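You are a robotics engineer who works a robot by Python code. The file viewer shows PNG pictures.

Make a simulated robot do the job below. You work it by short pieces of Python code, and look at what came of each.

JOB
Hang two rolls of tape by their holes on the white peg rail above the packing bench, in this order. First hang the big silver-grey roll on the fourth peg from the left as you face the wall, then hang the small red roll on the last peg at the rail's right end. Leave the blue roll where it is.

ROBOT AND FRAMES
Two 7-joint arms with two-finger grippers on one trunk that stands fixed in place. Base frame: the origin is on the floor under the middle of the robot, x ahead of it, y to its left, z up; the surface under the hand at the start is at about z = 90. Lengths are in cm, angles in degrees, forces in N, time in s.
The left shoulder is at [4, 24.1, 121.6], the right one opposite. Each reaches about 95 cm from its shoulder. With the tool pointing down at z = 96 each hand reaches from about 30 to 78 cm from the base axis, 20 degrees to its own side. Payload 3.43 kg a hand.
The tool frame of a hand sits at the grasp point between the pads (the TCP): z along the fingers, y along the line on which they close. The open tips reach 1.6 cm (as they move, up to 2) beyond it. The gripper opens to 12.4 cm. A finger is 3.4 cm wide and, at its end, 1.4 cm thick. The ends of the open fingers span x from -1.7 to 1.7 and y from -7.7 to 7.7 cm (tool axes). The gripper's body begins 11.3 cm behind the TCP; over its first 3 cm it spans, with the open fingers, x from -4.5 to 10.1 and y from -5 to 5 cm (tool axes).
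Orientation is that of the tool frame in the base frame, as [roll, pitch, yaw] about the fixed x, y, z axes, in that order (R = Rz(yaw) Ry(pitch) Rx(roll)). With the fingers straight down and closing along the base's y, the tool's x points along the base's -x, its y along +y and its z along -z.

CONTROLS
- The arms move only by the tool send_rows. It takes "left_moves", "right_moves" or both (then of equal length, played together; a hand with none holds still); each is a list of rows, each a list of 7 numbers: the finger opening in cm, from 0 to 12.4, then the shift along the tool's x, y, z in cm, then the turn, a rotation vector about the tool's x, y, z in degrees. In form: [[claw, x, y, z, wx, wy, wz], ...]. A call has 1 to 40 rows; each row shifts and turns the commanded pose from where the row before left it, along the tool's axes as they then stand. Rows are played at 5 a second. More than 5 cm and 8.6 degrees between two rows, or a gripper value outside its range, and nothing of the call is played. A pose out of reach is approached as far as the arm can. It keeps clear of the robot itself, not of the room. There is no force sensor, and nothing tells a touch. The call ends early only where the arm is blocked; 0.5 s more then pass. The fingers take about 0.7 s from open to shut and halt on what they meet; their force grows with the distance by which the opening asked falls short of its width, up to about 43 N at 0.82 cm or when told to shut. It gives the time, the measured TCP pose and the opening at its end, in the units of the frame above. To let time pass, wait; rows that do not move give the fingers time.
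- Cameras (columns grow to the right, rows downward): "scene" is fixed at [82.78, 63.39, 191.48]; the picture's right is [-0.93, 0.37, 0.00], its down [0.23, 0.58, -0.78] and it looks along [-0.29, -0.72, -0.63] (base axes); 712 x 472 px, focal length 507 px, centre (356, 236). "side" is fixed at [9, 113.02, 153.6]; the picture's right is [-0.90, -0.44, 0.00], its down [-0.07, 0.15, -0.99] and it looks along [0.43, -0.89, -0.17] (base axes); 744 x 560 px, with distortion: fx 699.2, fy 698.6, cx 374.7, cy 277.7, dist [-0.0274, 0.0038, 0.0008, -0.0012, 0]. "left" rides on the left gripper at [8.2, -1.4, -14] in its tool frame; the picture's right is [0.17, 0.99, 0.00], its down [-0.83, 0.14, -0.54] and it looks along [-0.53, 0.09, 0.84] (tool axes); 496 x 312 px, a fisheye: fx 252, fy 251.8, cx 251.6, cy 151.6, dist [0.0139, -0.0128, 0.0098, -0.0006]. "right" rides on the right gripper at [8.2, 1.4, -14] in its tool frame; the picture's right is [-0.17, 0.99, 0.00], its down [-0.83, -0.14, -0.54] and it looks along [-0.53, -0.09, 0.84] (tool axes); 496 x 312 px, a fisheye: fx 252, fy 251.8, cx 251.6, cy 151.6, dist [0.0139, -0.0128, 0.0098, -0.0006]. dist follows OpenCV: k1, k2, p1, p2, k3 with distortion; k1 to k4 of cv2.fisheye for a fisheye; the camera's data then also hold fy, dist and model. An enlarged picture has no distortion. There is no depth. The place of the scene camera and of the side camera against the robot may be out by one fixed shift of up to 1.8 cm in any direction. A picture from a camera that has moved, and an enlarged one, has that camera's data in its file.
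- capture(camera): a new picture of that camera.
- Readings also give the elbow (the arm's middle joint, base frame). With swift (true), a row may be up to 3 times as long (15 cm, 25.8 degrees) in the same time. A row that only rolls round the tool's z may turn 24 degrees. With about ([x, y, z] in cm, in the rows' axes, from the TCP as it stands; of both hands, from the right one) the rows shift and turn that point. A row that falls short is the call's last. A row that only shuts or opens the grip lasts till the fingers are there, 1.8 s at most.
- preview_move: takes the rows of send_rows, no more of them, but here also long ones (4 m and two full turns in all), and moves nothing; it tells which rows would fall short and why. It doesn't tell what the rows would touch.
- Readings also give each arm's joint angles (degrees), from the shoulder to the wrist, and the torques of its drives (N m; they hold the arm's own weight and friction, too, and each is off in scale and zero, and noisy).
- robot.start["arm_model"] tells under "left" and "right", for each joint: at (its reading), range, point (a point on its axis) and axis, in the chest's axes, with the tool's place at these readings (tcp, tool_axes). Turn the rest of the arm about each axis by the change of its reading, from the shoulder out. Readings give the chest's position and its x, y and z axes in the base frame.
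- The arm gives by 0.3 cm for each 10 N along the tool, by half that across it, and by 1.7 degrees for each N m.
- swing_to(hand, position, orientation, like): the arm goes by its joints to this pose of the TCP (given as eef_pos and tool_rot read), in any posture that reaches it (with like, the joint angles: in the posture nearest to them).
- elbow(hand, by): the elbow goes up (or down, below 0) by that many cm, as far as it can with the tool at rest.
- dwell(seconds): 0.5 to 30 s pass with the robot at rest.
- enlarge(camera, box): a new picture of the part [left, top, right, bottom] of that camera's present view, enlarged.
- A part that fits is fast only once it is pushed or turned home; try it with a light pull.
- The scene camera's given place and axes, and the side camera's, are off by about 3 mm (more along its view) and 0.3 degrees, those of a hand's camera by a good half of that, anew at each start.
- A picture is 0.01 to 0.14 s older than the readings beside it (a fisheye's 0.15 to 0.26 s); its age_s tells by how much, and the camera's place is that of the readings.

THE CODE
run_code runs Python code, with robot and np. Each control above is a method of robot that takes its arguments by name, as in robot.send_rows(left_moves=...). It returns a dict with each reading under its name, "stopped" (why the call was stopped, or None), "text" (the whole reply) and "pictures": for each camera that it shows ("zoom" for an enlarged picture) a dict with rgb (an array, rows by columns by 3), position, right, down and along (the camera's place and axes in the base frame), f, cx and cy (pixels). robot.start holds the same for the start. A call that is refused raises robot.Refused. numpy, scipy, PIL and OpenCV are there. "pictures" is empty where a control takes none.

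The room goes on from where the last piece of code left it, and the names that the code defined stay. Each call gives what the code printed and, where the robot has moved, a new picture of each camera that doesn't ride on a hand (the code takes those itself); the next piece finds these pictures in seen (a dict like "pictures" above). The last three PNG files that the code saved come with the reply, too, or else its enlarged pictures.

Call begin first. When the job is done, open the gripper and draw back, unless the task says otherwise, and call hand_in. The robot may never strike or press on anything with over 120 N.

Request:
begin()

```text
The code runs in /workdir/runs/start0.
clock: 0.0
left_eef_pos: [32.31, 24.0, 145.18]
left_tool_rot: [180.0, -0.1, 180.0]
left_width: 12.43
left_joint angles: [-6.7, 146.7, 51.3, 84.9, -94.0, 154.2, 156.1]
left_joint torques: [7.89, 6.29, 4.78, -5.36, -0.05, -0.08, 0.14]
left_elbow: [9.69, 42.11, 152.79]
right_eef_pos: [42.53, -14.31, 130.81]
right_tool_rot: [179.9, 0.0, 179.9]
right_width: 12.4
right_joint angles: [141.6, 32.6, -104.3, 94.2, -91.5, 127.3, -164.4]
right_joint torques: [17.7, -1.29, 5.66, -2.78, -0.09, -0.07, -0.11]
right_elbow: [24.47, -41.01, 146.3]
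chest position: [-0.08, 0.02, 121.64]
chest axes: [[1.0, 0.0, 0.0], [0.0, 1.0, 0.0], [0.0, 0.0, 1.0]]
at 0 s; pictures: scene, side
```

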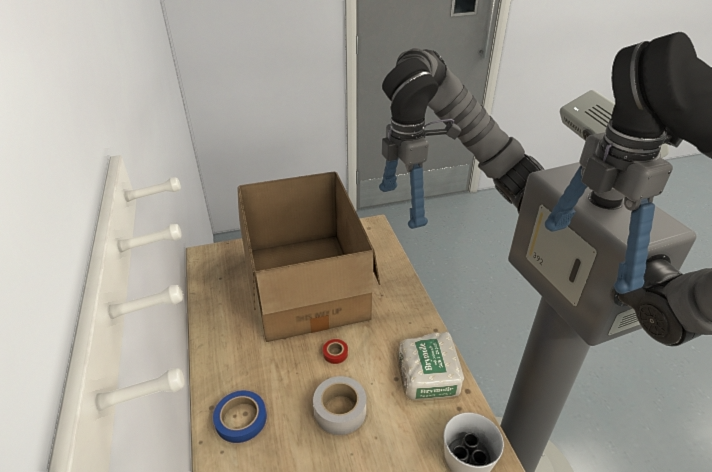

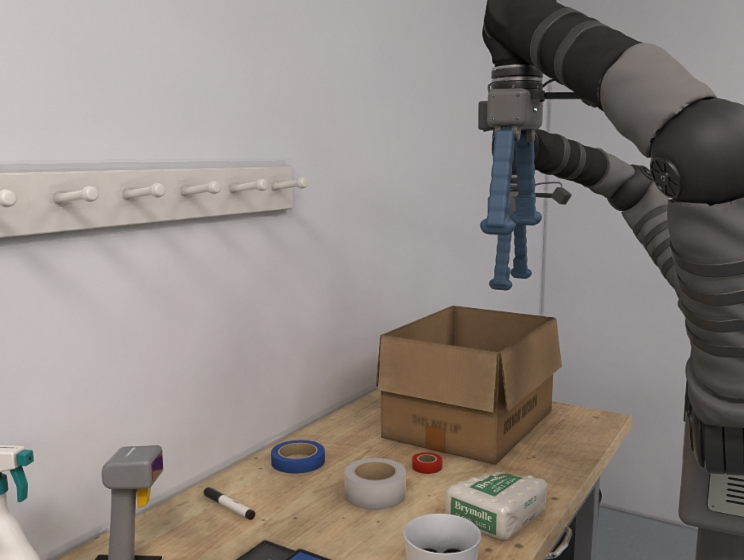

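```python
import numpy as np, cv2
from PIL import Image
print(robot.start.keys())
print(robot.start['arm_model'])
for k,v in robot.start['pictures'].items():
    print(k,{a:b for a,b in v.items() if a!='rgb'})
def save(p,name,s=1):
    im=Image.fromarray(p['rgb'])
    if s!=1: im=im.resize((int(im.width*s),int(im.height*s)),Image.LANCZOS)
    im.save(name)
l=robot.capture(camera='left'); r=robot.capture(camera='right')
print(l['text'])
for k,v in l['pictures'].items():
    print(k,{a:b for a,b in v.items() if a!='rgb'})
save(l['pictures']['left'],'l.png',2); save(r['pictures']['right'],'r.png',2)
```

```text
dict_keys(['stopped', 'text', 'clock', 'left_eef_pos', 'left_tool_rot', 'left_width', 'left_joint angles', 'left_joint torques', 'left_elbow', 'right_eef_pos', 'right_tool_rot', 'right_width', 'right_joint angles', 'right_joint torques', 'right_elbow', 'chest position', 'chest axes', 'pictures', 'arm_model'])
{'left': {'at': [-6.75, 146.67, 51.3, 84.86, -93.99, 154.24, 156.12], 'range': [[-66.0, 170.0], [-23.0, 147.0], [-147.0, 147.0], [2.0, 144.0], [-164.0, 164.0], [-164.0, 164.0], [-172.0, 172.0]], 'point': [[4.0, 16.83, 0.0], [4.0, 24.12, 0.0], [5.08, 30.16, 9.12], [9.69, 42.21, 31.49], [17.02, 37.71, 38.5], [32.35, 24.13, 48.13], [32.35, 24.13, 42.63]], 'axis': [[0.0, -1.0, 0.0], [0.9931, 0.0, -0.1175], [-0.0981, -0.5494, -0.8298], [0.7347, 0.5224, -0.4328], [-0.6774, 0.6002, -0.4253], [-0.3506, 0.7919, 0.5], [-0.0001, 0.0002, 1.0]], 'slides': [False, False, False, False, False, False, False], 'tcp': [32.35, 24.13, 23.63], 'tool_axes': [[-1.0, 0.0, -0.0001], [0.0, 1.0, -0.0002], [0.0001, -0.0002, -1.0]]}, 'right': {'at': [141.57, 32.57, -104.29, 94.17, -91.5, 127.35, -164.43], 'range': [[-66.0, 170.0], [-23.0, 147.0], [-147.0, 147.0], [2.0, 144.0], [-164.0, 164.0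], [-164.0, 164.0], [-172.0, 172.0]], 'point': [[4.0, -16.84, 0.0], [4.0, -24.13, 0.0], [9.76, -30.04, 7.25], [24.8, -41.29, 24.98], [31.64, -33.69, 29.29], [42.46, -14.38, 33.96], [42.46, -14.37, 28.46]], 'axis': [[0.0, -1.0, 0.0], [0.7834, 0.0, -0.6216], [0.5238, -0.5383, 0.6602], [-0.6765, 0.208, 0.7064], [0.4781, 0.8537, 0.2065], [-0.2304, 0.8356, -0.4987], [0.0004, 0.0019, -1.0]], 'slides': [False, False, False, False, False, False, False], 'tcp': [42.47, -14.33, 9.46], 'tool_axes': [[-1.0, 0.0021, -0.0004], [0.0021, 1.0, 0.0019], [0.0004, 0.0019, -1.0]]}}
scene {'position': array([ 82.78,  63.39, 191.48]), 'right': array([-0.9282,  0.3721,  0.    ]), 'down': array([ 0.2327,  0.5806, -0.7802]), 'along': array([-0.2903, -0.7242, -0.6255]), 'f': 506.9, 'cx': 356.0, 'cy': 236.0, 'age_s': 0.062}
right {'position': array([ 34.27, -13.05, 144.99]), 'right': array([0.1669, 0.9859, 0.0016]), 'down': array([ 0.8303, -0.1415,  0.539 ]), 'along': array([ 0.5318, -0.0886, -0.8423]), 'f': 252.0, 'cx': 251.6, 'cy': 151.6, 'fy': 251.8, 'dist': array([ 0.0139, -0.0128,  0.0098, -0.0006]), 'model': 'fisheye', 'age_s': 0.208}
left {'position': array([ 24.28,  22.79, 159.16]), 'right': array([-0.1652,  0.9863,  0.0011]), 'down': array([0.8306, 0.1385, 0.5393]), 'along': array([ 0.5318,  0.09  , -0.8421]), 'f': 252.0, 'cx': 251.6, 'cy': 151.6, 'fy': 251.8, 'dist': array([ 0.0139, -0.0128,  0.0098, -0.0006]), 'model': 'fisheye', 'age_s': 0.226}
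side {'position': array([  9.  , 113.02, 153.6 ]), 'right': array([-0.8991, -0.4378,  0.    ]), 'down': array([-0.074 ,  0.152 , -0.9856]), 'along': array([ 0.4315, -0.8861, -0.1691]), 'f': 699.2, 'cx': 374.7, 'cy': 277.7, 'fy': 698.6, 'dist': array([-0.0274,  0.0038,  0.0008, -0.0012,  0.    ]), 'model': 'radial', 'age_s': 0.059}
taken
left {'position': array([ 24.28,  22.79, 159.16]), 'right': array([-0.1652,  0.9863,  0.0011]), 'down': array([0.8306, 0.1385, 0.5393]), 'along': array([ 0.5318,  0.09  , -0.8421]), 'f': 252.0, 'cx': 251.6, 'cy': 151.6, 'fy': 251.8, 'dist': array([ 0.0139, -0.0128,  0.0098, -0.0006]), 'model': 'fisheye', 'age_s': 0.226}
at 0 s; pictures: l.png, r.png
```

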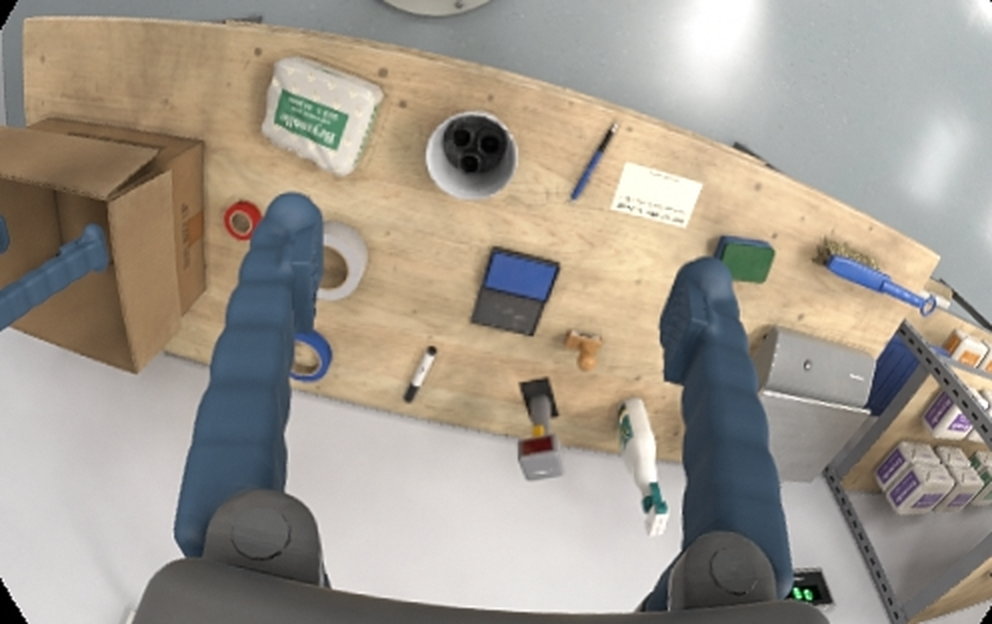

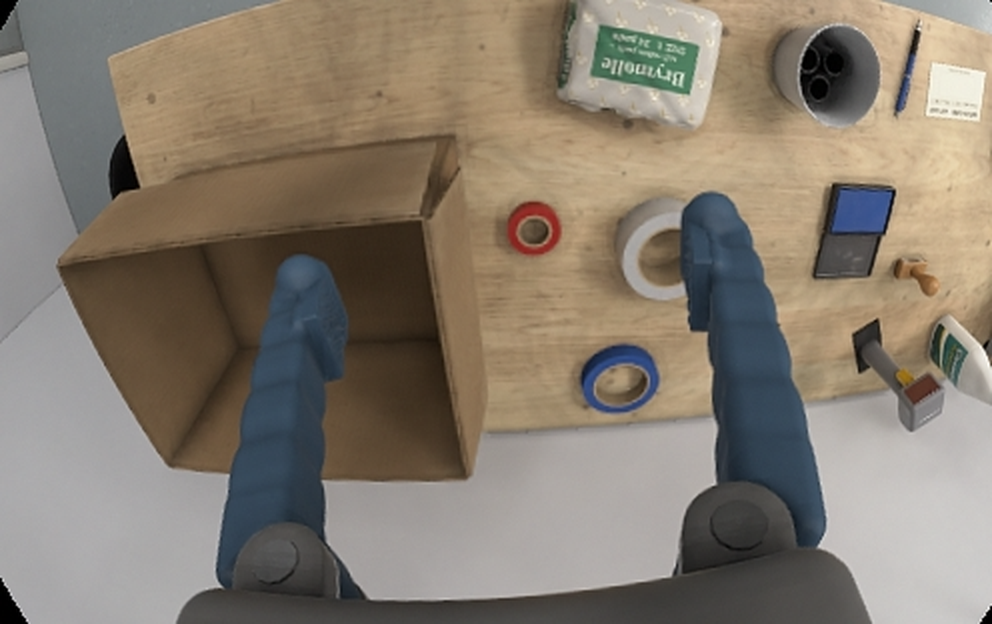

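```python
from scipy.spatial.transform import Rotation as Rot
def ray(p,u,v):
    fx=p['f']; fy=p.get('fy',fx)
    K=np.array([[fx,0,p['cx']],[0,fy,p['cy']],[0,0,1.]])
    m=p.get('model')
    pt=np.array([[[u,v]]],float)
    if m=='fisheye':
        xd=(u-p['cx'])/fx; yd=(v-p['cy'])/fy
        td=np.hypot(xd,yd); k=p['dist']; th=td
        for _ in range(20):
            th=td/(1+k[0]*th**2+k[1]*th**4+k[2]*th**6+k[3]*th**8)
        s=np.sin(th)/td if td>1e-9 else 1
        d=np.array([xd*s,yd*s,np.cos(th)])
    elif m=='radial':
        x,y=cv2.undistortPoints(pt,K,np.array(p['dist']))[0,0]; d=np.array([x,y,1])
    else:
        d=np.array([(u-p['cx'])/fx,(v-p['cy'])/fy,1])
    w=d[0]*np.array(p['right'])+d[1]*np.array(p['down'])+d[2]*np.array(p['along'])
    return np.array(p['position'],float),w/np.linalg.norm(w)
def proj(p,X):
    X=np.atleast_2d(np.array(X,float))-p['position']
    x=X@p['right']; y=X@p['down']; z=X@p['along']
    fx=p['f']; fy=p.get('fy',fx); m=p.get('model')
    if m=='fisheye':
        r=np.hypot(x,y); th=np.arctan2(r,z); k=p['dist']
        td=th*(1+k[0]*th**2+k[1]*th**4+k[2]*th**6+k[3]*th**8)
        a=x/r*td; b=y/r*td
    elif m=='radial':
        a=x/z;b=y/z;k1,k2,p1,p2,k3=p['dist'];r2=a*a+b*b
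        f=1+k1*r2+k2*r2**2+k3*r2**3
        a,b=a*f+2*p1*a*b+p2*(r2+2*a*a), b*f+p1*(r2+2*b*b)+2*p2*a*b
    else: a=x/z;b=y/z
    return np.stack([a*fx+p['cx'],b*fy+p['cy']],1)
def tri(rays):
    A=np.zeros((3,3));b=np.zeros(3)
    for o,d in rays:
        M=np.eye(3)-np.outer(d,d);A+=M;b+=M@o
    X=np.linalg.solve(A,b)
    return X,[round(float(np.linalg.norm(np.cross(X-o,d))),2) for o,d in rays]
def onz(p,u,v,z):
    o,d=ray(p,u,v); return o+d*(z-o[2])/d[2]
np.set_printoptions(precision=2,suppress=True)
S0=robot.start['pictures']['scene']; D0=robot.start['pictures']['side']
L0=l['pictures']['left']; R0=r['pictures']['right']
z1=robot.enlarge(camera='side',box=[0,120,330,300])['pictures']['zoom']
z2=robot.enlarge(camera='scene',box=[40,140,260,472])['pictures']['zoom']
z3=robot.enlarge(camera='side',box=[260,410,460,530])['pictures']['zoom']
for z in (z1,z2,z3): print(z['rgb'].shape,{a:b for a,b in z.items() if a!='rgb'})
save(z1,'a.png');save(z2,'b.png');save(z3,'c.png')
```

```text
(564, 744, 3) {'position': array([  9.  , 113.02, 153.6 ]), 'right': array([-0.9 , -0.44,  0.  ]), 'down': array([-0.07,  0.15, -0.99]), 'along': array([ 0.43, -0.89, -0.17]), 'f': 1563.4, 'cx': 843.9, 'cy': 435.3, 'age_s': 0.059}
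(472, 712, 3) {'position': array([ 82.78,  63.39, 191.48]), 'right': array([-0.93,  0.37,  0.  ]), 'down': array([ 0.23,  0.58, -0.78]), 'along': array([-0.29, -0.72, -0.63]), 'f': 720.7, 'cx': 506.1, 'cy': 136.5, 'age_s': 0.062}
(564, 744, 3) {'position': array([  9.  , 113.02, 153.6 ]), 'right': array([-0.9 , -0.44,  0.  ]), 'down': array([-0.07,  0.15, -0.99]), 'along': array([ 0.43, -0.89, -0.17]), 'f': 2592.1, 'cx': 425.9, 'cy': -433.0, 'age_s': 0.059}
at 0 s; pictures: a.png, b.png, c.png
```

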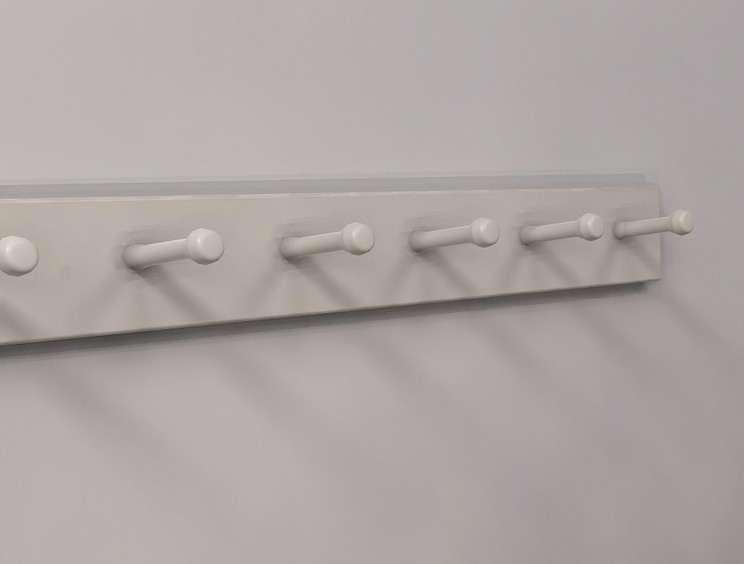

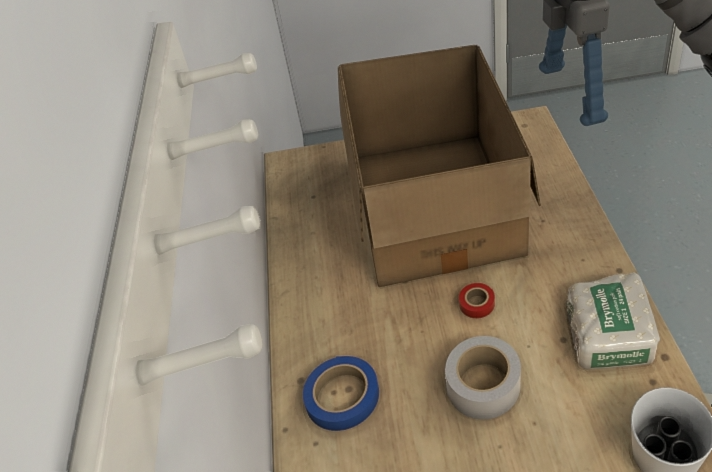

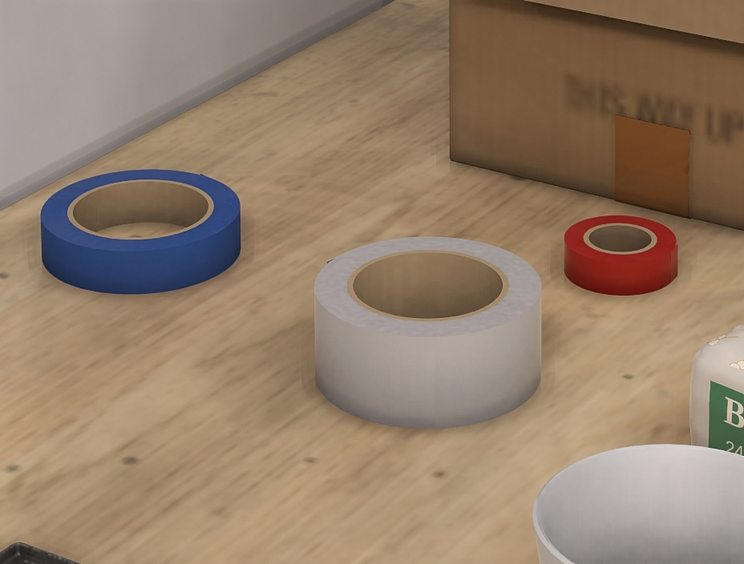

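```python
side_k=[(682,222),(590,227),(484,232),(358,238),(205,245),(18,255)]
side_b=[(622,229),(528,235),(418,241),(290,248),(134,257)]
sc_k=[(249,62),(249,130),(250,218),(250,340)]
sc_b=[(183,78),(174,150),(162,242),(145,372)]
for i in range(4):
    print('knob',i,*tri([ray(z1,*side_k[i]),ray(z2,*sc_k[i])]),'base',*tri([ray(z1,*side_b[i]),ray(z2,*sc_b[i])]))
print('grey',tri([ray(z3,428,285),ray(z2,483,367)]))
print('red',tri([ray(z3,620,238),ray(z2,477,296)]),tri([ray(z3,620,238),ray(z2,477,296),ray(R0,534/2,231/2)]))
print('blue',tri([ray(z3,141,209),ray(z2,340,387)]),tri([ray(z3,141,209),ray(z2,340,387),ray(R0,621/2,384/2)]))
```

```text
knob 0 [ 84.16  -8.25 148.81] [0.12, 0.12] base [ 91.1   -8.95 148.03] [0.11, 0.11]
knob 1 [ 85.53   4.01 148.75] [0.13, 0.13] base [ 92.48   3.32 147.92] [0.11, 0.11]
knob 2 [ 86.8   16.2  148.75] [0.13, 0.13] base [ 93.89  15.49 147.91] [0.19, 0.19]
knob 3 [ 88.14  28.43 148.71] [0.06, 0.06] base [ 95.26  27.74 147.83] [0.09, 0.09]
grey (array([62.41,  3.28, 96.06]), [0.1, 0.1])
red (array([ 57.99, -11.73,  93.38]), [0.06, 0.06]) (array([ 58.16, -12.98,  92.6 ]), [0.35, 0.69, 0.51])
blue (array([83.25, -2.97, 93.68]), [0.04, 0.04]) (array([83.54, -4.03, 92.82]), [0.49, 0.49, 0.39])
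at 0 s; pictures: none, as the robot has not moved
```

```python
state={}
def upd(res):
    for k in res:
        if k not in('pictures','text'): state[k]=res[k]
    return res
upd(robot.start)
def pose(h):
    return np.array(state[h+'_eef_pos'],float), Rot.from_euler('xyz',state[h+'_tool_rot'],degrees=True).as_matrix()
grip={'left':12.4,'right':12.4}
def mkrows(p0,R0,p1,R1,g,step=3.0,ang=6.0,n=None):
    rv=Rot.from_matrix(R0.T@R1).as_rotvec()
    if n is None: n=int(max(1,np.ceil(np.linalg.norm(p1-p0)/step),np.ceil(np.degrees(np.linalg.norm(rv))/ang)))
    rows=[];R=R0.copy()
    dR=Rot.from_rotvec(rv/n).as_matrix()
    for i in range(n):
        d=R.T@((p1-p0)/n)
        rows.append([float(g)]+[float(x) for x in d]+[float(x) for x in np.degrees(rv/n)])
        R=R@dR
    return rows
def show(h):
    print(h,state[h+'_eef_pos'],state[h+'_tool_rot'],'w',state[h+'_width'],'q',state[h+'_joint angles'],'elb',state[h+'_elbow'],'stop',state.get('stopped'),'t',state['clock'])
def prev(h,p1,R1=None,step=3.0,ang=6.0):
    p0,R0=pose(h)
    if R1 is None: R1=R0
    rows=mkrows(p0,R0,np.array(p1,float),R1,grip[h],step,ang)
    res=robot.preview_move(**{h+'_moves':rows}); print(res['text']); return res
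def go(h,p1,R1=None,step=3.0,ang=6.0,g=None):
    p0,R0=pose(h)
    if R1 is None: R1=R0
    if g is not None: grip[h]=g
    rows=mkrows(p0,R0,np.array(p1,float),R1,grip[h],step,ang)
    for i in range(0,len(rows),40):
        res=upd(robot.send_rows(**{h+'_moves':rows[i:i+40]}))
        if res['stopped']: print('STOPPED',res['text']); break
    show(h); return res
Rdown=np.array([[-1.,0,0],[0,1,0],[0,0,-1]])
def Rz(a): return Rot.from_euler('z',a,degrees=True).as_matrix()
def Ry(a): return Rot.from_euler('y',a,degrees=True).as_matrix()
def Rx(a): return Rot.from_euler('x',a,degrees=True).as_matrix()
def tool(yaw,pitch,roll=0): # pitch 0 = down, 90 = ahead
    return Rz(yaw)@Ry(-pitch)@Rdown@Rz(roll)
print(tool(0,90))
prev('left',[50,28,145],tool(0,60))
```

```text
[[-0.  0.  1.]
 [ 0.  1.  0.]
 [-1.  0. -0.]]
left hand would fall short: row 11 (row 11: joint 1, 5, 7 at its end (1 is at the shoulder); short by 0.8 cm and 3.0 degrees; another posture of the arm reaches the last pose)
at 0 s; pictures: scene, side
```

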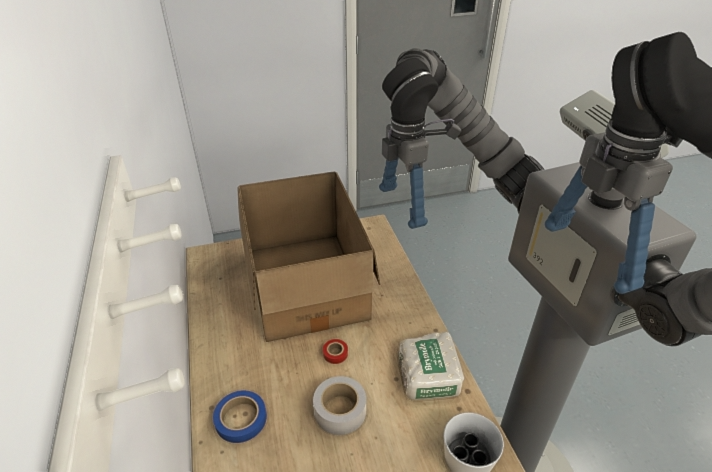

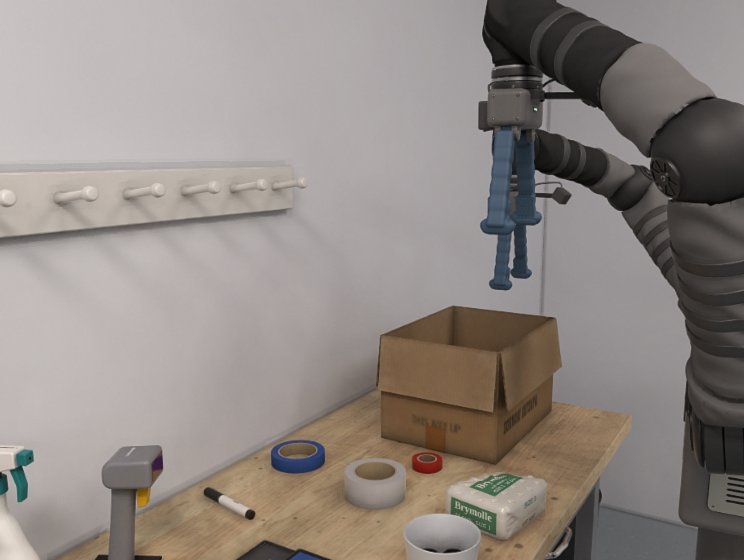

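```python
from scipy.optimize import least_squares
AM=robot.start['arm_model']; CH=np.array(robot.start['chest position'])
def fk(h,q,pts=False):
    m=AM[h]; R=np.eye(3); t=np.zeros(3); P=[]
    for i in range(7):
        a=np.array(m['axis'][i]);a=a/np.linalg.norm(a); p=np.array(m['point'][i])
        P.append(R@p+t+CH)
        Ri=Rot.from_rotvec(a*np.radians(q[i]-m['at'][i])).as_matrix()
        t=t+R@(p-Ri@p); R=R@Ri
    T=np.array(m['tool_axes']).T
    out=(R@np.array(m['tcp'])+t+CH, R@T)
    return out+(np.array(P),) if pts else out
for h in('left','right'):
    print(fk(h,state[h+'_joint angles'],True))
def ik(h,p,R,q0,w=0.002,margin=4):
    rg=np.array(AM[h]['range']); lo=rg[:,0]+margin; hi=rg[:,1]-margin
    q0=np.clip(np.array(q0,float),lo+.01,hi-.01)
    def f(q):
        pp,RR=fk(h,q)
        return np.r_[pp-p,np.degrees(Rot.from_matrix(R.T@RR).as_rotvec())*0.5,w*(q-q0)]
    s=least_squares(f,q0,bounds=(lo,hi),max_nfev=60)
    return s.x,np.linalg.norm(s.fun[:6])
def sols(h,p,R,n=25,seed=0):
    rs=np.random.RandomState(seed); rg=np.array(AM[h]['range']); out=[]
    for i in range(n):
        q,e=ik(h,np.array(p,float),R,rs.uniform(rg[:,0],rg[:,1]),w=0.0005)
        if e<0.1:
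            mar=np.min(np.minimum(q-rg[:,0],rg[:,1]-q)); out.append((mar,q,fk(h,q,True)[2][3]))
    out.sort(key=lambda x:-x[0]); return out
import time
t=time.time()
for name,p,R in [('pick',[62.4,3.3,94],tool(0,0)),('hang',[91,28,147],tool(-6,90))]:
    print(name)
    for m,q,e in sols('left',p,R,20): print(round(m),q.round(),e.round())
print(time.time()-t)
```

```text
(array([ 32.26,  24.14, 145.28]), array([[-1.,  0.,  0.],
       [ 0.,  1.,  0.],
       [-0.,  0., -1.]]), array([[  3.92,  16.85, 121.64],
       [  3.92,  24.14, 121.64],
       [  4.99,  30.18, 130.76],
       [  9.58,  42.21, 153.14],
       [ 16.91,  37.7 , 160.15],
       [ 32.23,  24.11, 169.78],
       [ 32.24,  24.12, 164.28]]))
(array([ 42.4 , -14.32, 131.11]), array([[-1.,  0.,  0.],
       [ 0.,  1.,  0.],
       [-0.,  0., -1.]]), array([[  3.92, -16.82, 121.64],
       [  3.92, -24.11, 121.64],
       [  9.67, -30.02, 128.89],
       [ 24.7 , -41.29, 146.62],
       [ 31.54, -33.69, 150.94],
       [ 42.36, -14.38, 155.61],
       [ 42.37, -14.37, 150.11]]))
pick
34 [  82.   11.  -81.   66.  118. -114.   91.] [ 40.  28. 117.]
32 [  75.    9.  -68.   66.  113. -126.   96.] [ 40.  27. 113.]
28 [  70.    7.  -57.   66.  109. -136.   99.] [ 39.  26. 111.]
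20 [  66.    4.  -49.   66.  106. -144.  102.] [ 38.  24. 109.]
18 [ 104.    6. -123.   66.  -86.   82. -154.] [ 40.  26. 129.]
4 [  79.   10.  -75.   66. -146.  120. -168.] [ 40.  28. 115.]
4 [  60.   -3.  -35.   66.  103. -160.  108.] [ 37.  21. 106.]
4 [ 63.   1. -43.  66. 160. 151. 160.] [ 38.  23. 107.]
hang
37 [ 97.  16. -34.  39.  49. -44.  15.] [ 39.  33. 128.]
37 [ 97.  17. -38.  39.  51. -43.  17.] [ 39.  33. 129.]
37 [ 96.  15. -29.  39.  47. -46.  13.] [ 39.  32. 128.]
37 [107.  23. -75.  39.  69. -32.  28.] [ 37.  36. 133.]
37 [ 99.  19. -44.  39.  54. -42.  19.] [ 39.  34. 129.]
37 [ 95.  14. -24.  39.  44. -47.  11.] [ 39.  32. 128.]
28 [ 93.   5.   1.  39.  30. -51.   0.] [ 40.  28. 127.]
25 [ 94.   2.  11.  39.  24. -52.  -5.] [ 40.  26. 127.]
16 [ 118.   23. -107.   39. -105.   21. -156.] [ 35.  36. 137.]
15 [ 117.   23. -107.   39. -105.   21. -157.] [ 35.  36. 137.]
10 [108. -13.  79.  39. -18. -47. -40.] [ 38.  19. 134.]
10 [111. -13.  86.  39. 133.  46. 113.] [ 38.  19. 135.]
10 [112. -13.  91.  39. -26. -45. -46.] [ 38.  19. 135.]
4 [ 107.   24.  -75.   39. -127.   32. -168.] [ 37.  36. 133.]
4 [ 97.  -6.  37.  39. 160.  53. 134.] [ 40.  22. 129.]
4 [ 97.  -6.  37.  39. 160.  53. 134.] [ 40.  22. 129.]
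6.941605806350708
at 0 s; pictures: none, as the robot has not moved
```

```python
q0=np.array(state['left_joint angles'])
pv=np.array([58,35,142.]);Rv=tool(0,60)
for m,q,e in sols('left',pv,Rv,14): print(round(m),q.round(),e.round())
qv,e=ik('left',pv,Rv,[90,20,-70,80,90,-70,50]);print(qv,e)
for s in np.linspace(0,1,11):
    p,R,P=fk('left',q0+(qv-q0)*s,True); print(round(s,1),p,R[:,2],P[3],P[5])
```

```text
39 [ 107.   58.  -53.  105.  107. -116.   78.] [ 24.  54. 130.]
39 [ 102.   55.  -46.  105.  108. -121.   79.] [ 26.  53. 128.]
37 [  97.   52.  -38.  105.  108. -127.   81.] [ 27.  52. 127.]
8 [ 138.   62.  -94.  105. -127.   92. -164.] [ 17.  55. 136.]
4 [   3.  143.   16.  105.  -78.   43. -153.] [  5.  46. 151.]
4 [ 127.   62.  -79.  105. -134.  100. -168.] [ 20.  55. 134.]
4 [ 127.   62.  -79.  105. -134.  100. -168.] [ 20.  55. 134.]
[ 117.5    60.88  -67.59  105.05  107.31 -106.22   75.11] 0.0009027555436808456
0.0 [ 32.26  24.14 145.28] [ 0.  0. -1.] [  9.58  42.21 153.14] [ 32.23  24.11 169.78]
0.1 [ 33.44  28.91 147.53] [ 0.26 -0.24 -0.94] [  3.47  47.12 150.33] [ 27.12  34.77 170.46]
0.2 [ 34.91  31.55 151.78] [ 0.51 -0.53 -0.68] [ -1.06  51.47 145.71] [ 22.51  44.59 168.4 ]
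0.3 [ 35.62  34.95 158.78] [ 0.65 -0.73 -0.22] [ -3.44  55.12 140.01] [ 19.61  52.71 164.1 ]
0.4 [ 35.59  41.75 166.07] [ 0.67 -0.68  0.3 ] [ -3.44  57.93 134.1 ] [ 19.21  58.4  158.68]
0.5 [ 36.98  51.35 169.68] [ 0.64 -0.4   0.66] [ -1.16  59.82 128.9 ] [ 21.37  61.17 153.55]
0.6 [ 42.22  59.31 167.71] [ 0.69 -0.06  0.73] [  2.93  60.71 125.21] [ 25.42  60.81 149.93]
0.7 [ 50.64  60.55 161.6 ] [0.84 0.13 0.53] [  8.11  60.61 123.6 ] [ 30.14  57.45 148.54]
0.8 [ 58.12  53.92 154.11] [0.98 0.1  0.2 ] [ 13.5   59.53 124.34] [ 34.21  51.53 149.33]
0.9 [ 60.66  43.46 147.14] [ 0.98 -0.01 -0.18] [ 18.2   57.54 127.31] [ 36.57  43.75 151.59]
1.0 [ 58.  35. 142.] [ 0.87 -0.   -0.5 ] [ 21.41  54.74 132.09] [ 36.78  35.   154.25]
at 0 s; pictures: none, as the robot has not moved
```

```python
def eul(R): return [float(x) for x in Rot.from_matrix(R).as_euler('xyz',degrees=True)]
def cap(h,name=None,s=2):
    p=robot.capture(camera=h)['pictures'][h]
    if name: save(p,name,s)
    return p
try:
    res=upd(robot.swing_to(hand='left',position=[58,35,142],orientation=eul(Rv),like=[107,58,-53,105,107,-116,78]))
    print(res['text'])
    L1=cap('left','l.png')
except robot.Refused as e: print('refused',e)
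```

```text
clock: 5.3
left_eef_pos: [57.99, 34.93, 141.98]
left_tool_rot: [-179.7, 59.9, -179.7]
left_width: 12.43
left_joint angles: [-4.0, 130.6, 32.6, 105.1, 115.2, -59.4, 59.9]
left_joint torques: [9.18, 11.92, 8.15, -5.58, -0.59, 0.32, 0.1]
left_elbow: [8.24, 50.72, 146.54]
right_eef_pos: [42.53, -14.33, 130.81]
right_tool_rot: [179.9, 0.0, 179.9]
right_width: 12.4
right_joint angles: [141.6, 32.6, -104.3, 94.2, -91.5, 127.3, -164.4]
right_joint torques: [18.45, -1.51, 5.46, -2.85, -0.21, -0.03, -0.05]
right_elbow: [24.47, -41.01, 146.3]
chest position: [-0.08, 0.01, 121.64]
chest axes: [[1.0, 0.0, 0.0], [0.0, 1.0, 0.0001], [0.0, -0.0001, 1.0]]
at 5 s; pictures: scene, side, l.png
```

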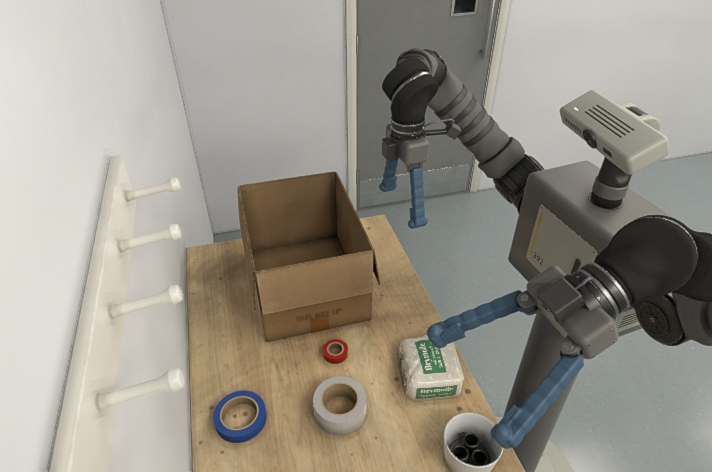

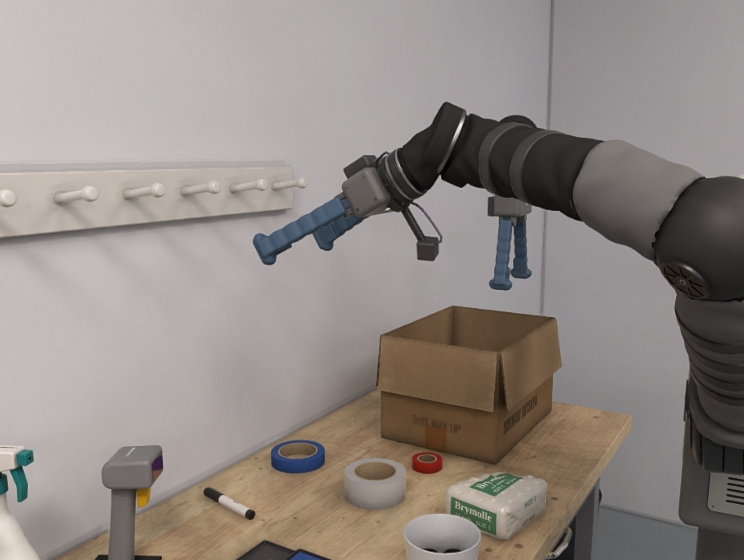

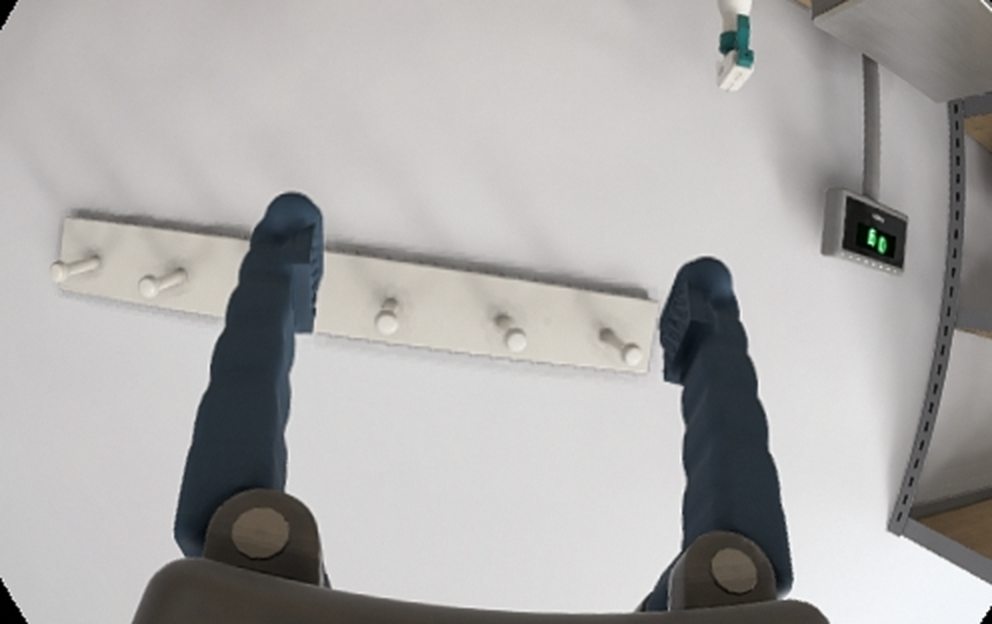

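```python
knobsF=np.array([[84.16,-8.25,148.81],[85.53,4.01,148.75],[86.8,16.2,148.75],[88.14,28.43,148.71]])
print(proj(L1,knobsF)*2)
prev('left',[72,18,147],tool(-6.2,90))
prev('left',[62.4,3.3,110],tool(0,0))
```

```text
[[ 61.37 290.93]
 [154.28 306.47]
 [267.02 324.3 ]
 [395.09 341.71]]
every row is in reach
left hand would fall short: row 11, 12, 13, 14, 15, 16 (row 11: joint 1, 2 at its end (1 is at the shoulder); short by 2.7 cm and 4.0 degrees; another posture of the arm reaches the last pose)
at 5 s; pictures: scene, side
```

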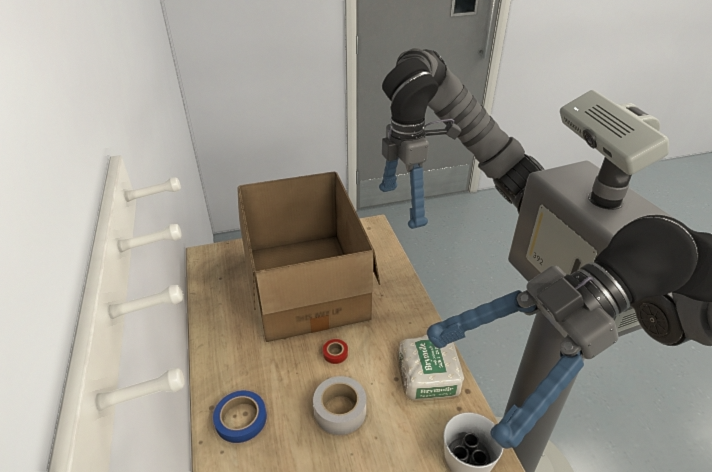

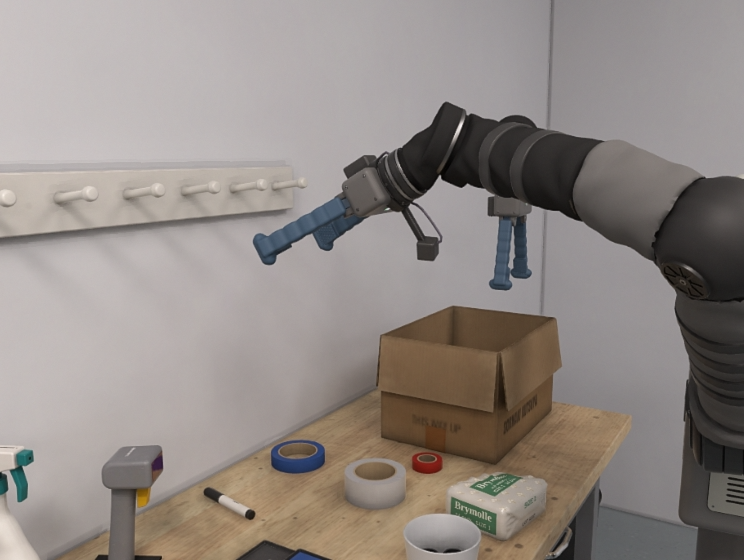

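```python
zL1=robot.enlarge(camera='left',box=[10,80,340,220])['pictures']['zoom']; save(zL1,'a.png')
res=upd(robot.elbow(hand='left',by=-16)); show('left')
prev('left',[72,18,147],tool(-6.2,80))
prev('left',[62.4,3.3,110],tool(0,0))
```

```text
left [57.83, 35.09, 141.95] [-179.6, 59.8, -179.6] w 12.43 q [-65.2, 119.8, 116.2, 105.0, 107.6, -108.7, 76.0] elb [22.23, 54.59, 131.38] stop None t 7.7
every row is in reach
left hand would fall short: row 11, 12, 13, 14, 15, 16 (row 11: joint 2 at its end (1 is at the shoulder); short by 2.8 cm and 4.0 degrees; another posture of the arm reaches the last pose)
at 8 s; pictures: scene, side, a.png
```

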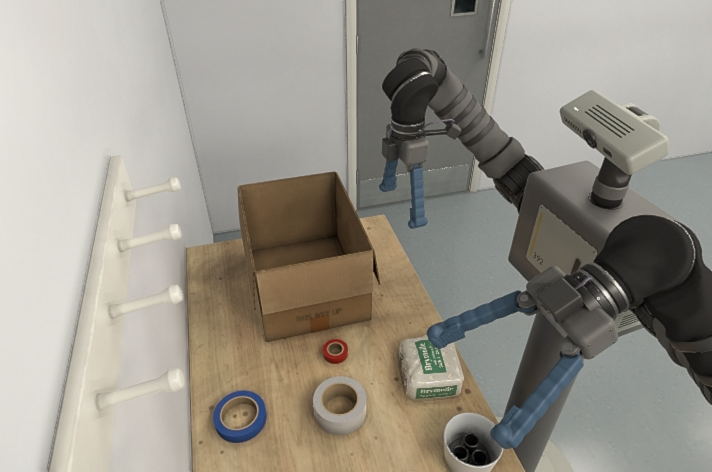

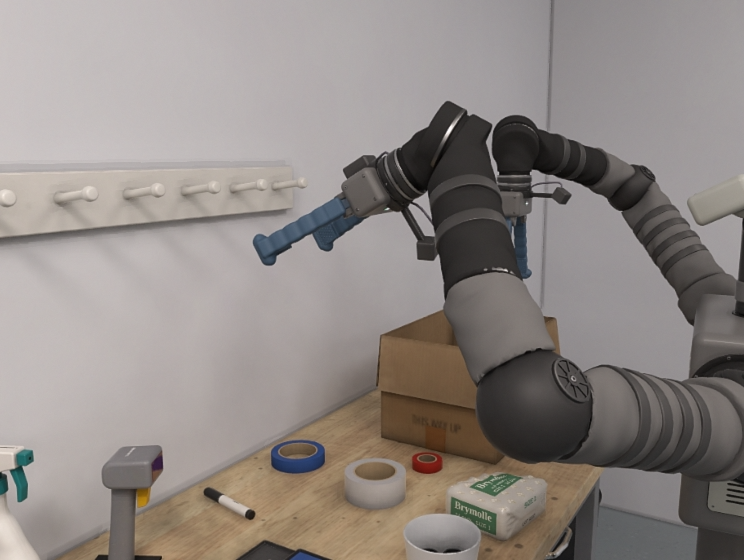

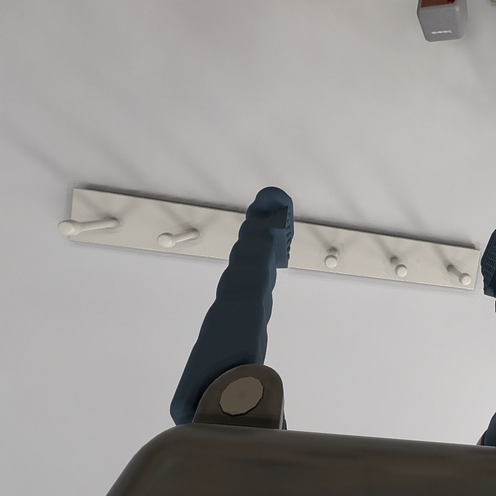

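```python
go('left',[70,17.5,146],tool(-6.2,70))
robot.dwell(seconds=0.5)
L2=cap('left','l.png')
zL2=robot.enlarge(camera='left',box=[150,40,350,200])['pictures']['zoom']; save(zL2,'a.png')
print({a:b for a,b in zL2.items() if a!='rgb'})
```

```text
left [70.02, 17.66, 145.84] [179.0, 70.2, 172.9] w 12.43 q [-49.6, 142.3, 85.1, 89.0, 89.5, -73.8, 74.0] elb [27.71, 43.93, 141.13] stop None t 9.9
{'position': array([ 54.16,  17.89, 142.81]), 'right': array([ 0.05,  0.99, -0.15]), 'down': array([-0.21,  0.16,  0.96]), 'along': array([ 0.98, -0.02,  0.22]), 'f': 552.3, 'cx': 252.2, 'cy': 329.9, 'age_s': 0.231}
at 10 s; pictures: scene, side, l.png, a.png
```

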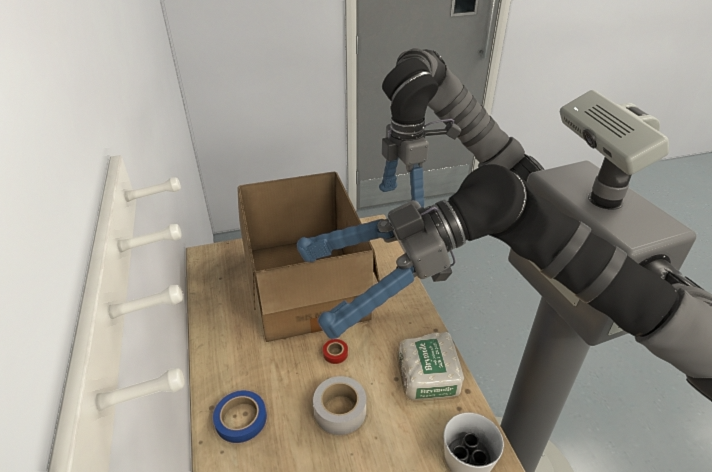

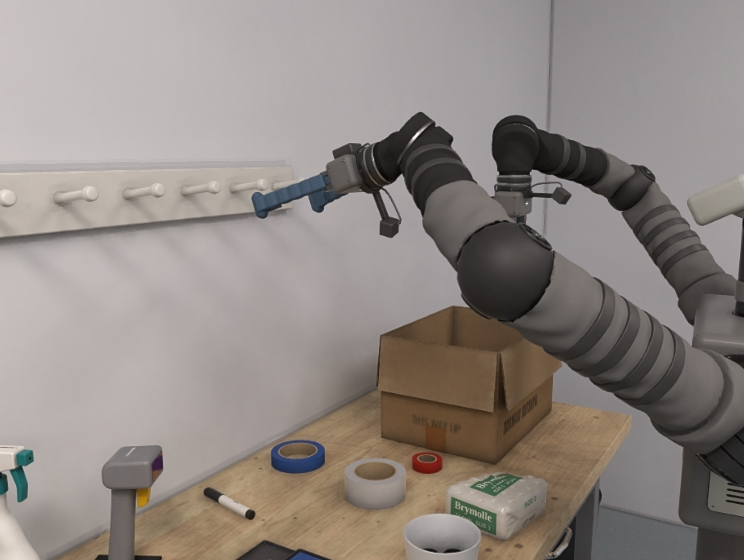

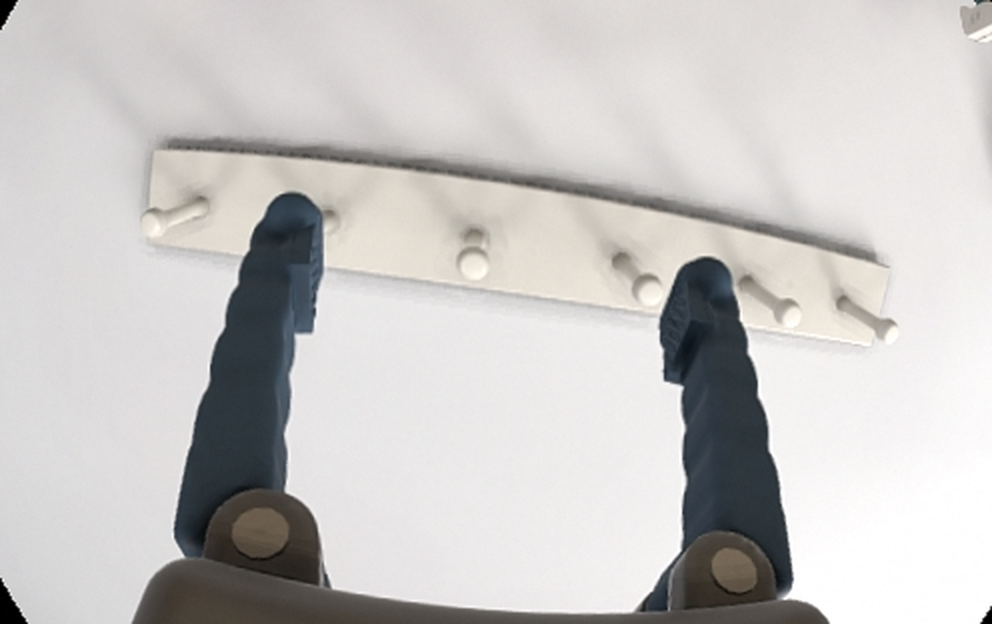

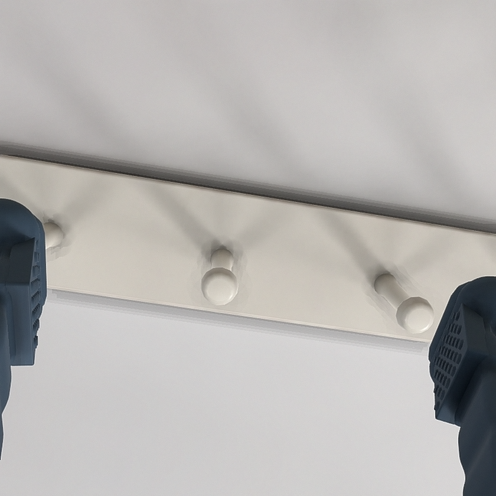

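```python
o1={0:(60,270),1:(148,286),3:(386,322),4:(516,340),5:(632,354)}
o2={0:(152,224),2:(473,263),3:(647,290),4:(788,313),5:(888,331)}
for i in (0,3,4,5):
    print(i,tri([ray(L1,o1[i][0]/2,o1[i][1]/2),ray(L2,o2[i][0]/2,o2[i][1]/2)]))
def f(s):
    r=[]
    for P,o in((L1,o1),(L2,o2)):
        for i in o:
            if i<4: r+=list(proj(P,knobsF[i]+s)[0]-np.array(o[i])/2)
    r+=list(proj(R0,np.array([57.99,-11.73,93.38])+s)[0]-np.array([267,115.5]))
    r+=list(proj(R0,np.array([83.25,-2.97,93.68])+s)[0]-np.array([310.5,192]))
    return np.array(r)
s=least_squares(f,np.zeros(3));print(s.x,s.fun)
print(tri([ray(zL2,219,286),ray(L2,473/2,263/2)])[1], ray(zL2,219,286),ray(L2,473/2,263/2))
# knob size
o,d=ray(zL2,219,286); print(np.linalg.norm(knobsF[2]+s.x-o)*37/552.3)
```

```text
0 (array([ 79.52,  -4.62, 146.59]), [0.54, 0.54])
3 (array([ 89.11,  27.18, 147.51]), [0.39, 0.39])
4 (array([ 90.6 ,  39.86, 147.58]), [0.32, 0.32])
5 (array([ 91.94,  52.5 , 147.61]), [0.31, 0.31])
[ 0.52 -1.4  -1.23] [-1.5   3.76 -0.35  2.92 -1.6   1.99  0.63 -2.02  0.33 -1.84  0.46 -2.46
  1.49 -0.21 -0.06  0.18]
[0.0, 0.0] (array([ 54.16,  17.89, 142.81]), array([ 0.98, -0.09,  0.15])) (array([ 54.16,  17.89, 142.81]), array([ 0.98, -0.09,  0.15]))
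2.253091804805854
at 10 s; pictures: none, as the robot has not moved
```

```python
for i,uv in {0:(65,228),1:(166,241),3:(331,261),4:(402,271),5:(465,279)}.items():
    o,d=ray(zL1,*uv); print(i,proj(L1,o+50*d)[0]*2,o1[i])
print(L1['position'],zL1['position'],L1['along'],zL1['along'])
go('left',[75,12,150],tool(-6.2,70))
upd(robot.dwell(seconds=0.7)); show('left')
L3=cap('left','l.png')
go('left',[75,24,146],tool(-12,80))
upd(robot.dwell(seconds=0.7)); show('left')
L4=cap('left','l2.png')
```

```text
0 [ 54.83 272.37] (60, 270)
1 [147.86 288.16] (148, 286)
3 [387.14 322.1 ] (386, 322)
4 [517.55 340.99] (516, 340)
5 [631.93 354.69] (632, 354)
[ 41.75  33.62 141.88] [ 41.75  33.62 141.88] [0.99 0.09 0.04] [0.99 0.09 0.04]
left [71.74, 15.82, 147.2] [179.2, 70.3, 172.9] w 12.43 q [-52.9, 146.7, 90.1, 82.9, 89.0, -76.3, 72.0] elb [29.79, 41.6, 141.02] stop None t 11.3
left [71.72, 15.82, 147.19] [179.1, 70.2, 172.8] w 12.43 q [-52.9, 146.7, 90.0, 83.0, 88.9, -76.3, 72.1] elb [29.79, 41.6, 141.02] stop None t 12.0
left [74.94, 23.97, 145.97] [-178.3, 79.8, 169.8] w 12.43 q [-51.6, 135.0, 79.1, 85.7, 79.4, -48.2, 59.8] elb [26.3, 47.86, 138.48] stop None t 13.2
left [74.93, 23.98, 145.89] [-178.0, 79.8, 170.3] w 12.43 q [-51.7, 135.0, 79.1, 85.8, 79.3, -48.2, 60.0] elb [26.44, 47.82, 138.5] stop None t 13.9
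at 14 s; pictures: scene, side, l.png, l2.png
```

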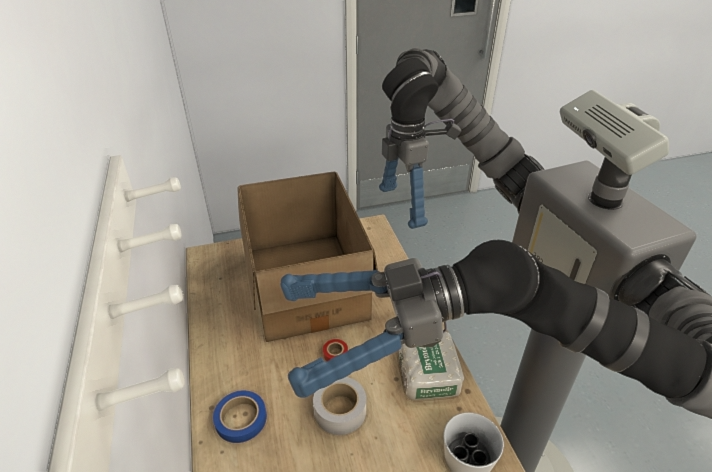

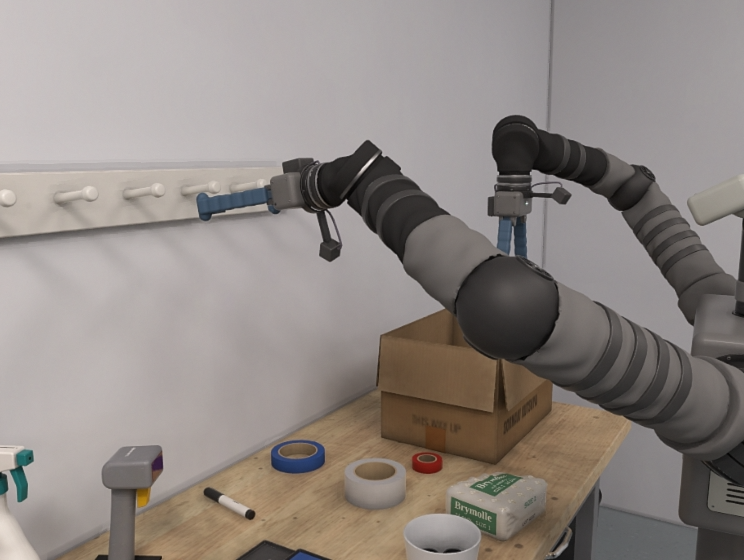

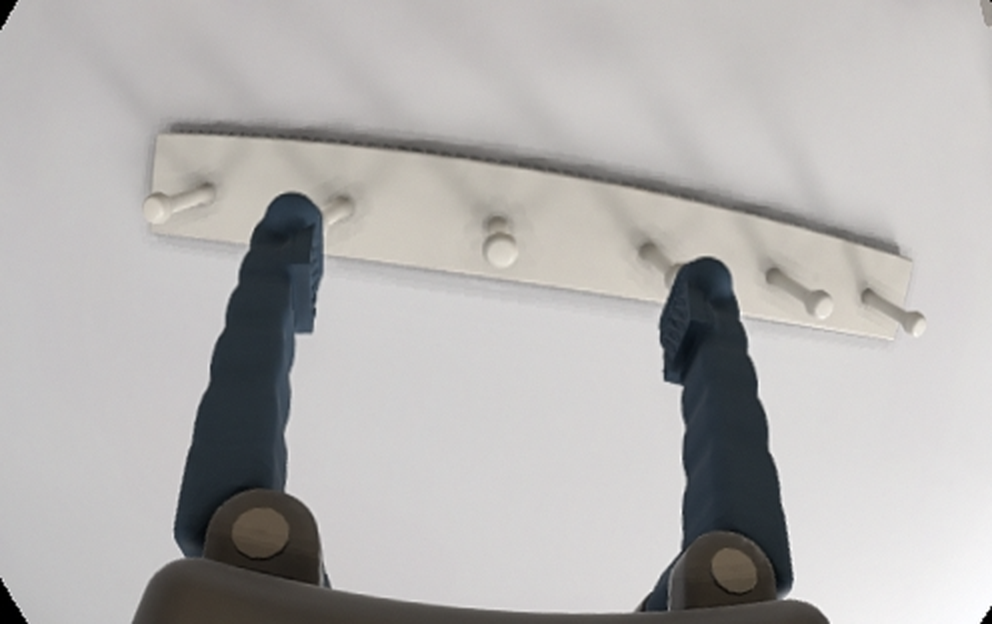

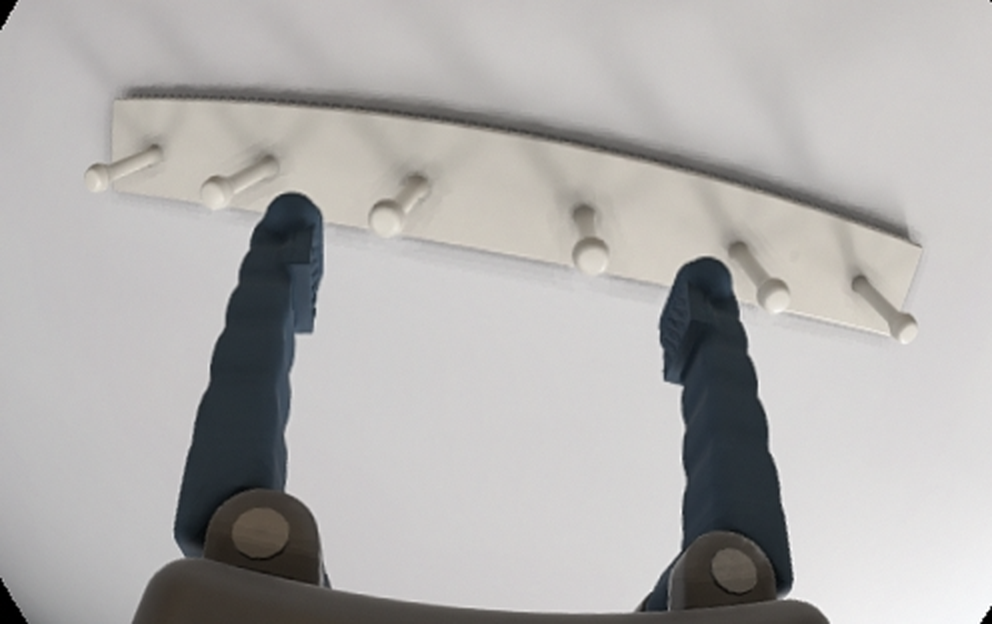

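```python
o3={0:(156,208),2:(500,250),4:(819,304),5:(914,322)}
o4={0:(97,178),1:(214,192),2:(386,218),3:(590,255),4:(773,295),5:(903,327)}
views=[(L1,o1),(L2,o2),(L3,o3),(L4,o4)]
def kn(x,i): return x[:3]+(i-2)*np.array([x[3],x[4],0])
def f(x,views):
    r=[]
    for P,o in views:
        for i in o: r+=list(proj(P,kn(x,i))[0]-np.array(o[i])/2)
    return np.array(r)
for vs in (views,views[1:]):
    s=least_squares(f,[87,15,147.5,1.33,12.23],args=(vs,));print(s.x,s.fun.round(1), s.x[:3]-knobsF[2])
b2={0:(203,207),2:(474,238),3:(623,263),4:(747,286),5:(843,304)}
b3={0:(207,193),1:(343,207),2:(498,226),3:(648,253),4:(774,277),5:(868,296)}
b4={0:(157,154),1:(269,165),2:(419,186),3:(584,215),4:(738,250),5:(860,285)}
s2=least_squares(f,[94,15,147.5,1.33,12.23],args=([(L2,b2),(L3,b3),(L4,b4)],));print(s2.x,s2.fun.round(1))
```

```text
[ 87.82  14.8  147.76   1.26  12.5 ] [-1.3  4.2 -0.2  3.8 -0.1  3.4 -0.6  2.6 -0.7  2.3  0.7 -1.5  0.5 -0.6
  1.2 -0.8  0.7 -0.5  0.6 -0.5  0.2 -0.9 -0.1 -1.   0.2 -0.8  0.5 -0.1
 -0.5 -0.8  0.2 -0.6 -0.5 -0.9 -0.3 -0.8 -0.4 -1.  -0.2 -0.8] [ 1.02 -1.4  -0.99]
[ 88.12  14.74 147.93   1.28  12.62] [ 0.3 -0.7  0.2  0.3  0.9  0.1  0.4  0.2  0.3  0.1 -0.3  0.1 -0.6  0.
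 -0.2 -0.   0.1  0.6 -0.4 -0.1  0.6  0.1 -0.2 -0.1 -0.1  0.  -0.4 -0.3
 -0.4 -0.3] [ 1.32 -1.46 -0.82]
[ 95.89  13.98 147.08   1.18  12.69] [-0.3 -0.6  1.2  0.9  0.  -0.1  0.6 -0.5  0.8  0.1  0.3 -0.  -0.6  0.
 -0.5  0.9  0.1 -0.3 -0.3 -0.3 -0.3  0.3  0.2 -0.4  0.5 -0.1 -0.9 -0.3
 -0.1  0.5  0.1  0.4 -0.6 -0.9]
at 14 s; pictures: none, as the robot has not moved
```

```python
qa=np.array([-45,102,95,105,107,-100,70.])
pa,Ra,P=fk('left',qa,True);print(pa,Ra[:,2],P[3],eul(Ra))
for p,R in [([50,52,143],tool(15,60)),([45,52,143],tool(15,55)),([48,48,143],tool(10,60))]:
    q,e=ik('left',np.array(p,float),R,qa);print(q,e)
    prev('left',p,R)
```

```text
[ 52.61  50.43 142.03] [ 0.88  0.14 -0.46] [ 11.26  59.32 129.37] [-167.68948098781544, 61.979795184119475, -157.09242162650304]
[ -41.27  103.06   94.66  104.5   111.15 -111.4    71.84] 0.00023116790423408787
every row is in reach
[ -34.94  101.84   93.97  105.59  124.25 -124.79   78.53] 0.0006647818671223747
every row is in reach
[ -39.42  102.47   95.54  109.45  116.56 -112.51   73.78] 0.0003128234361843098
every row is in reach
at 14 s; pictures: scene, side
```

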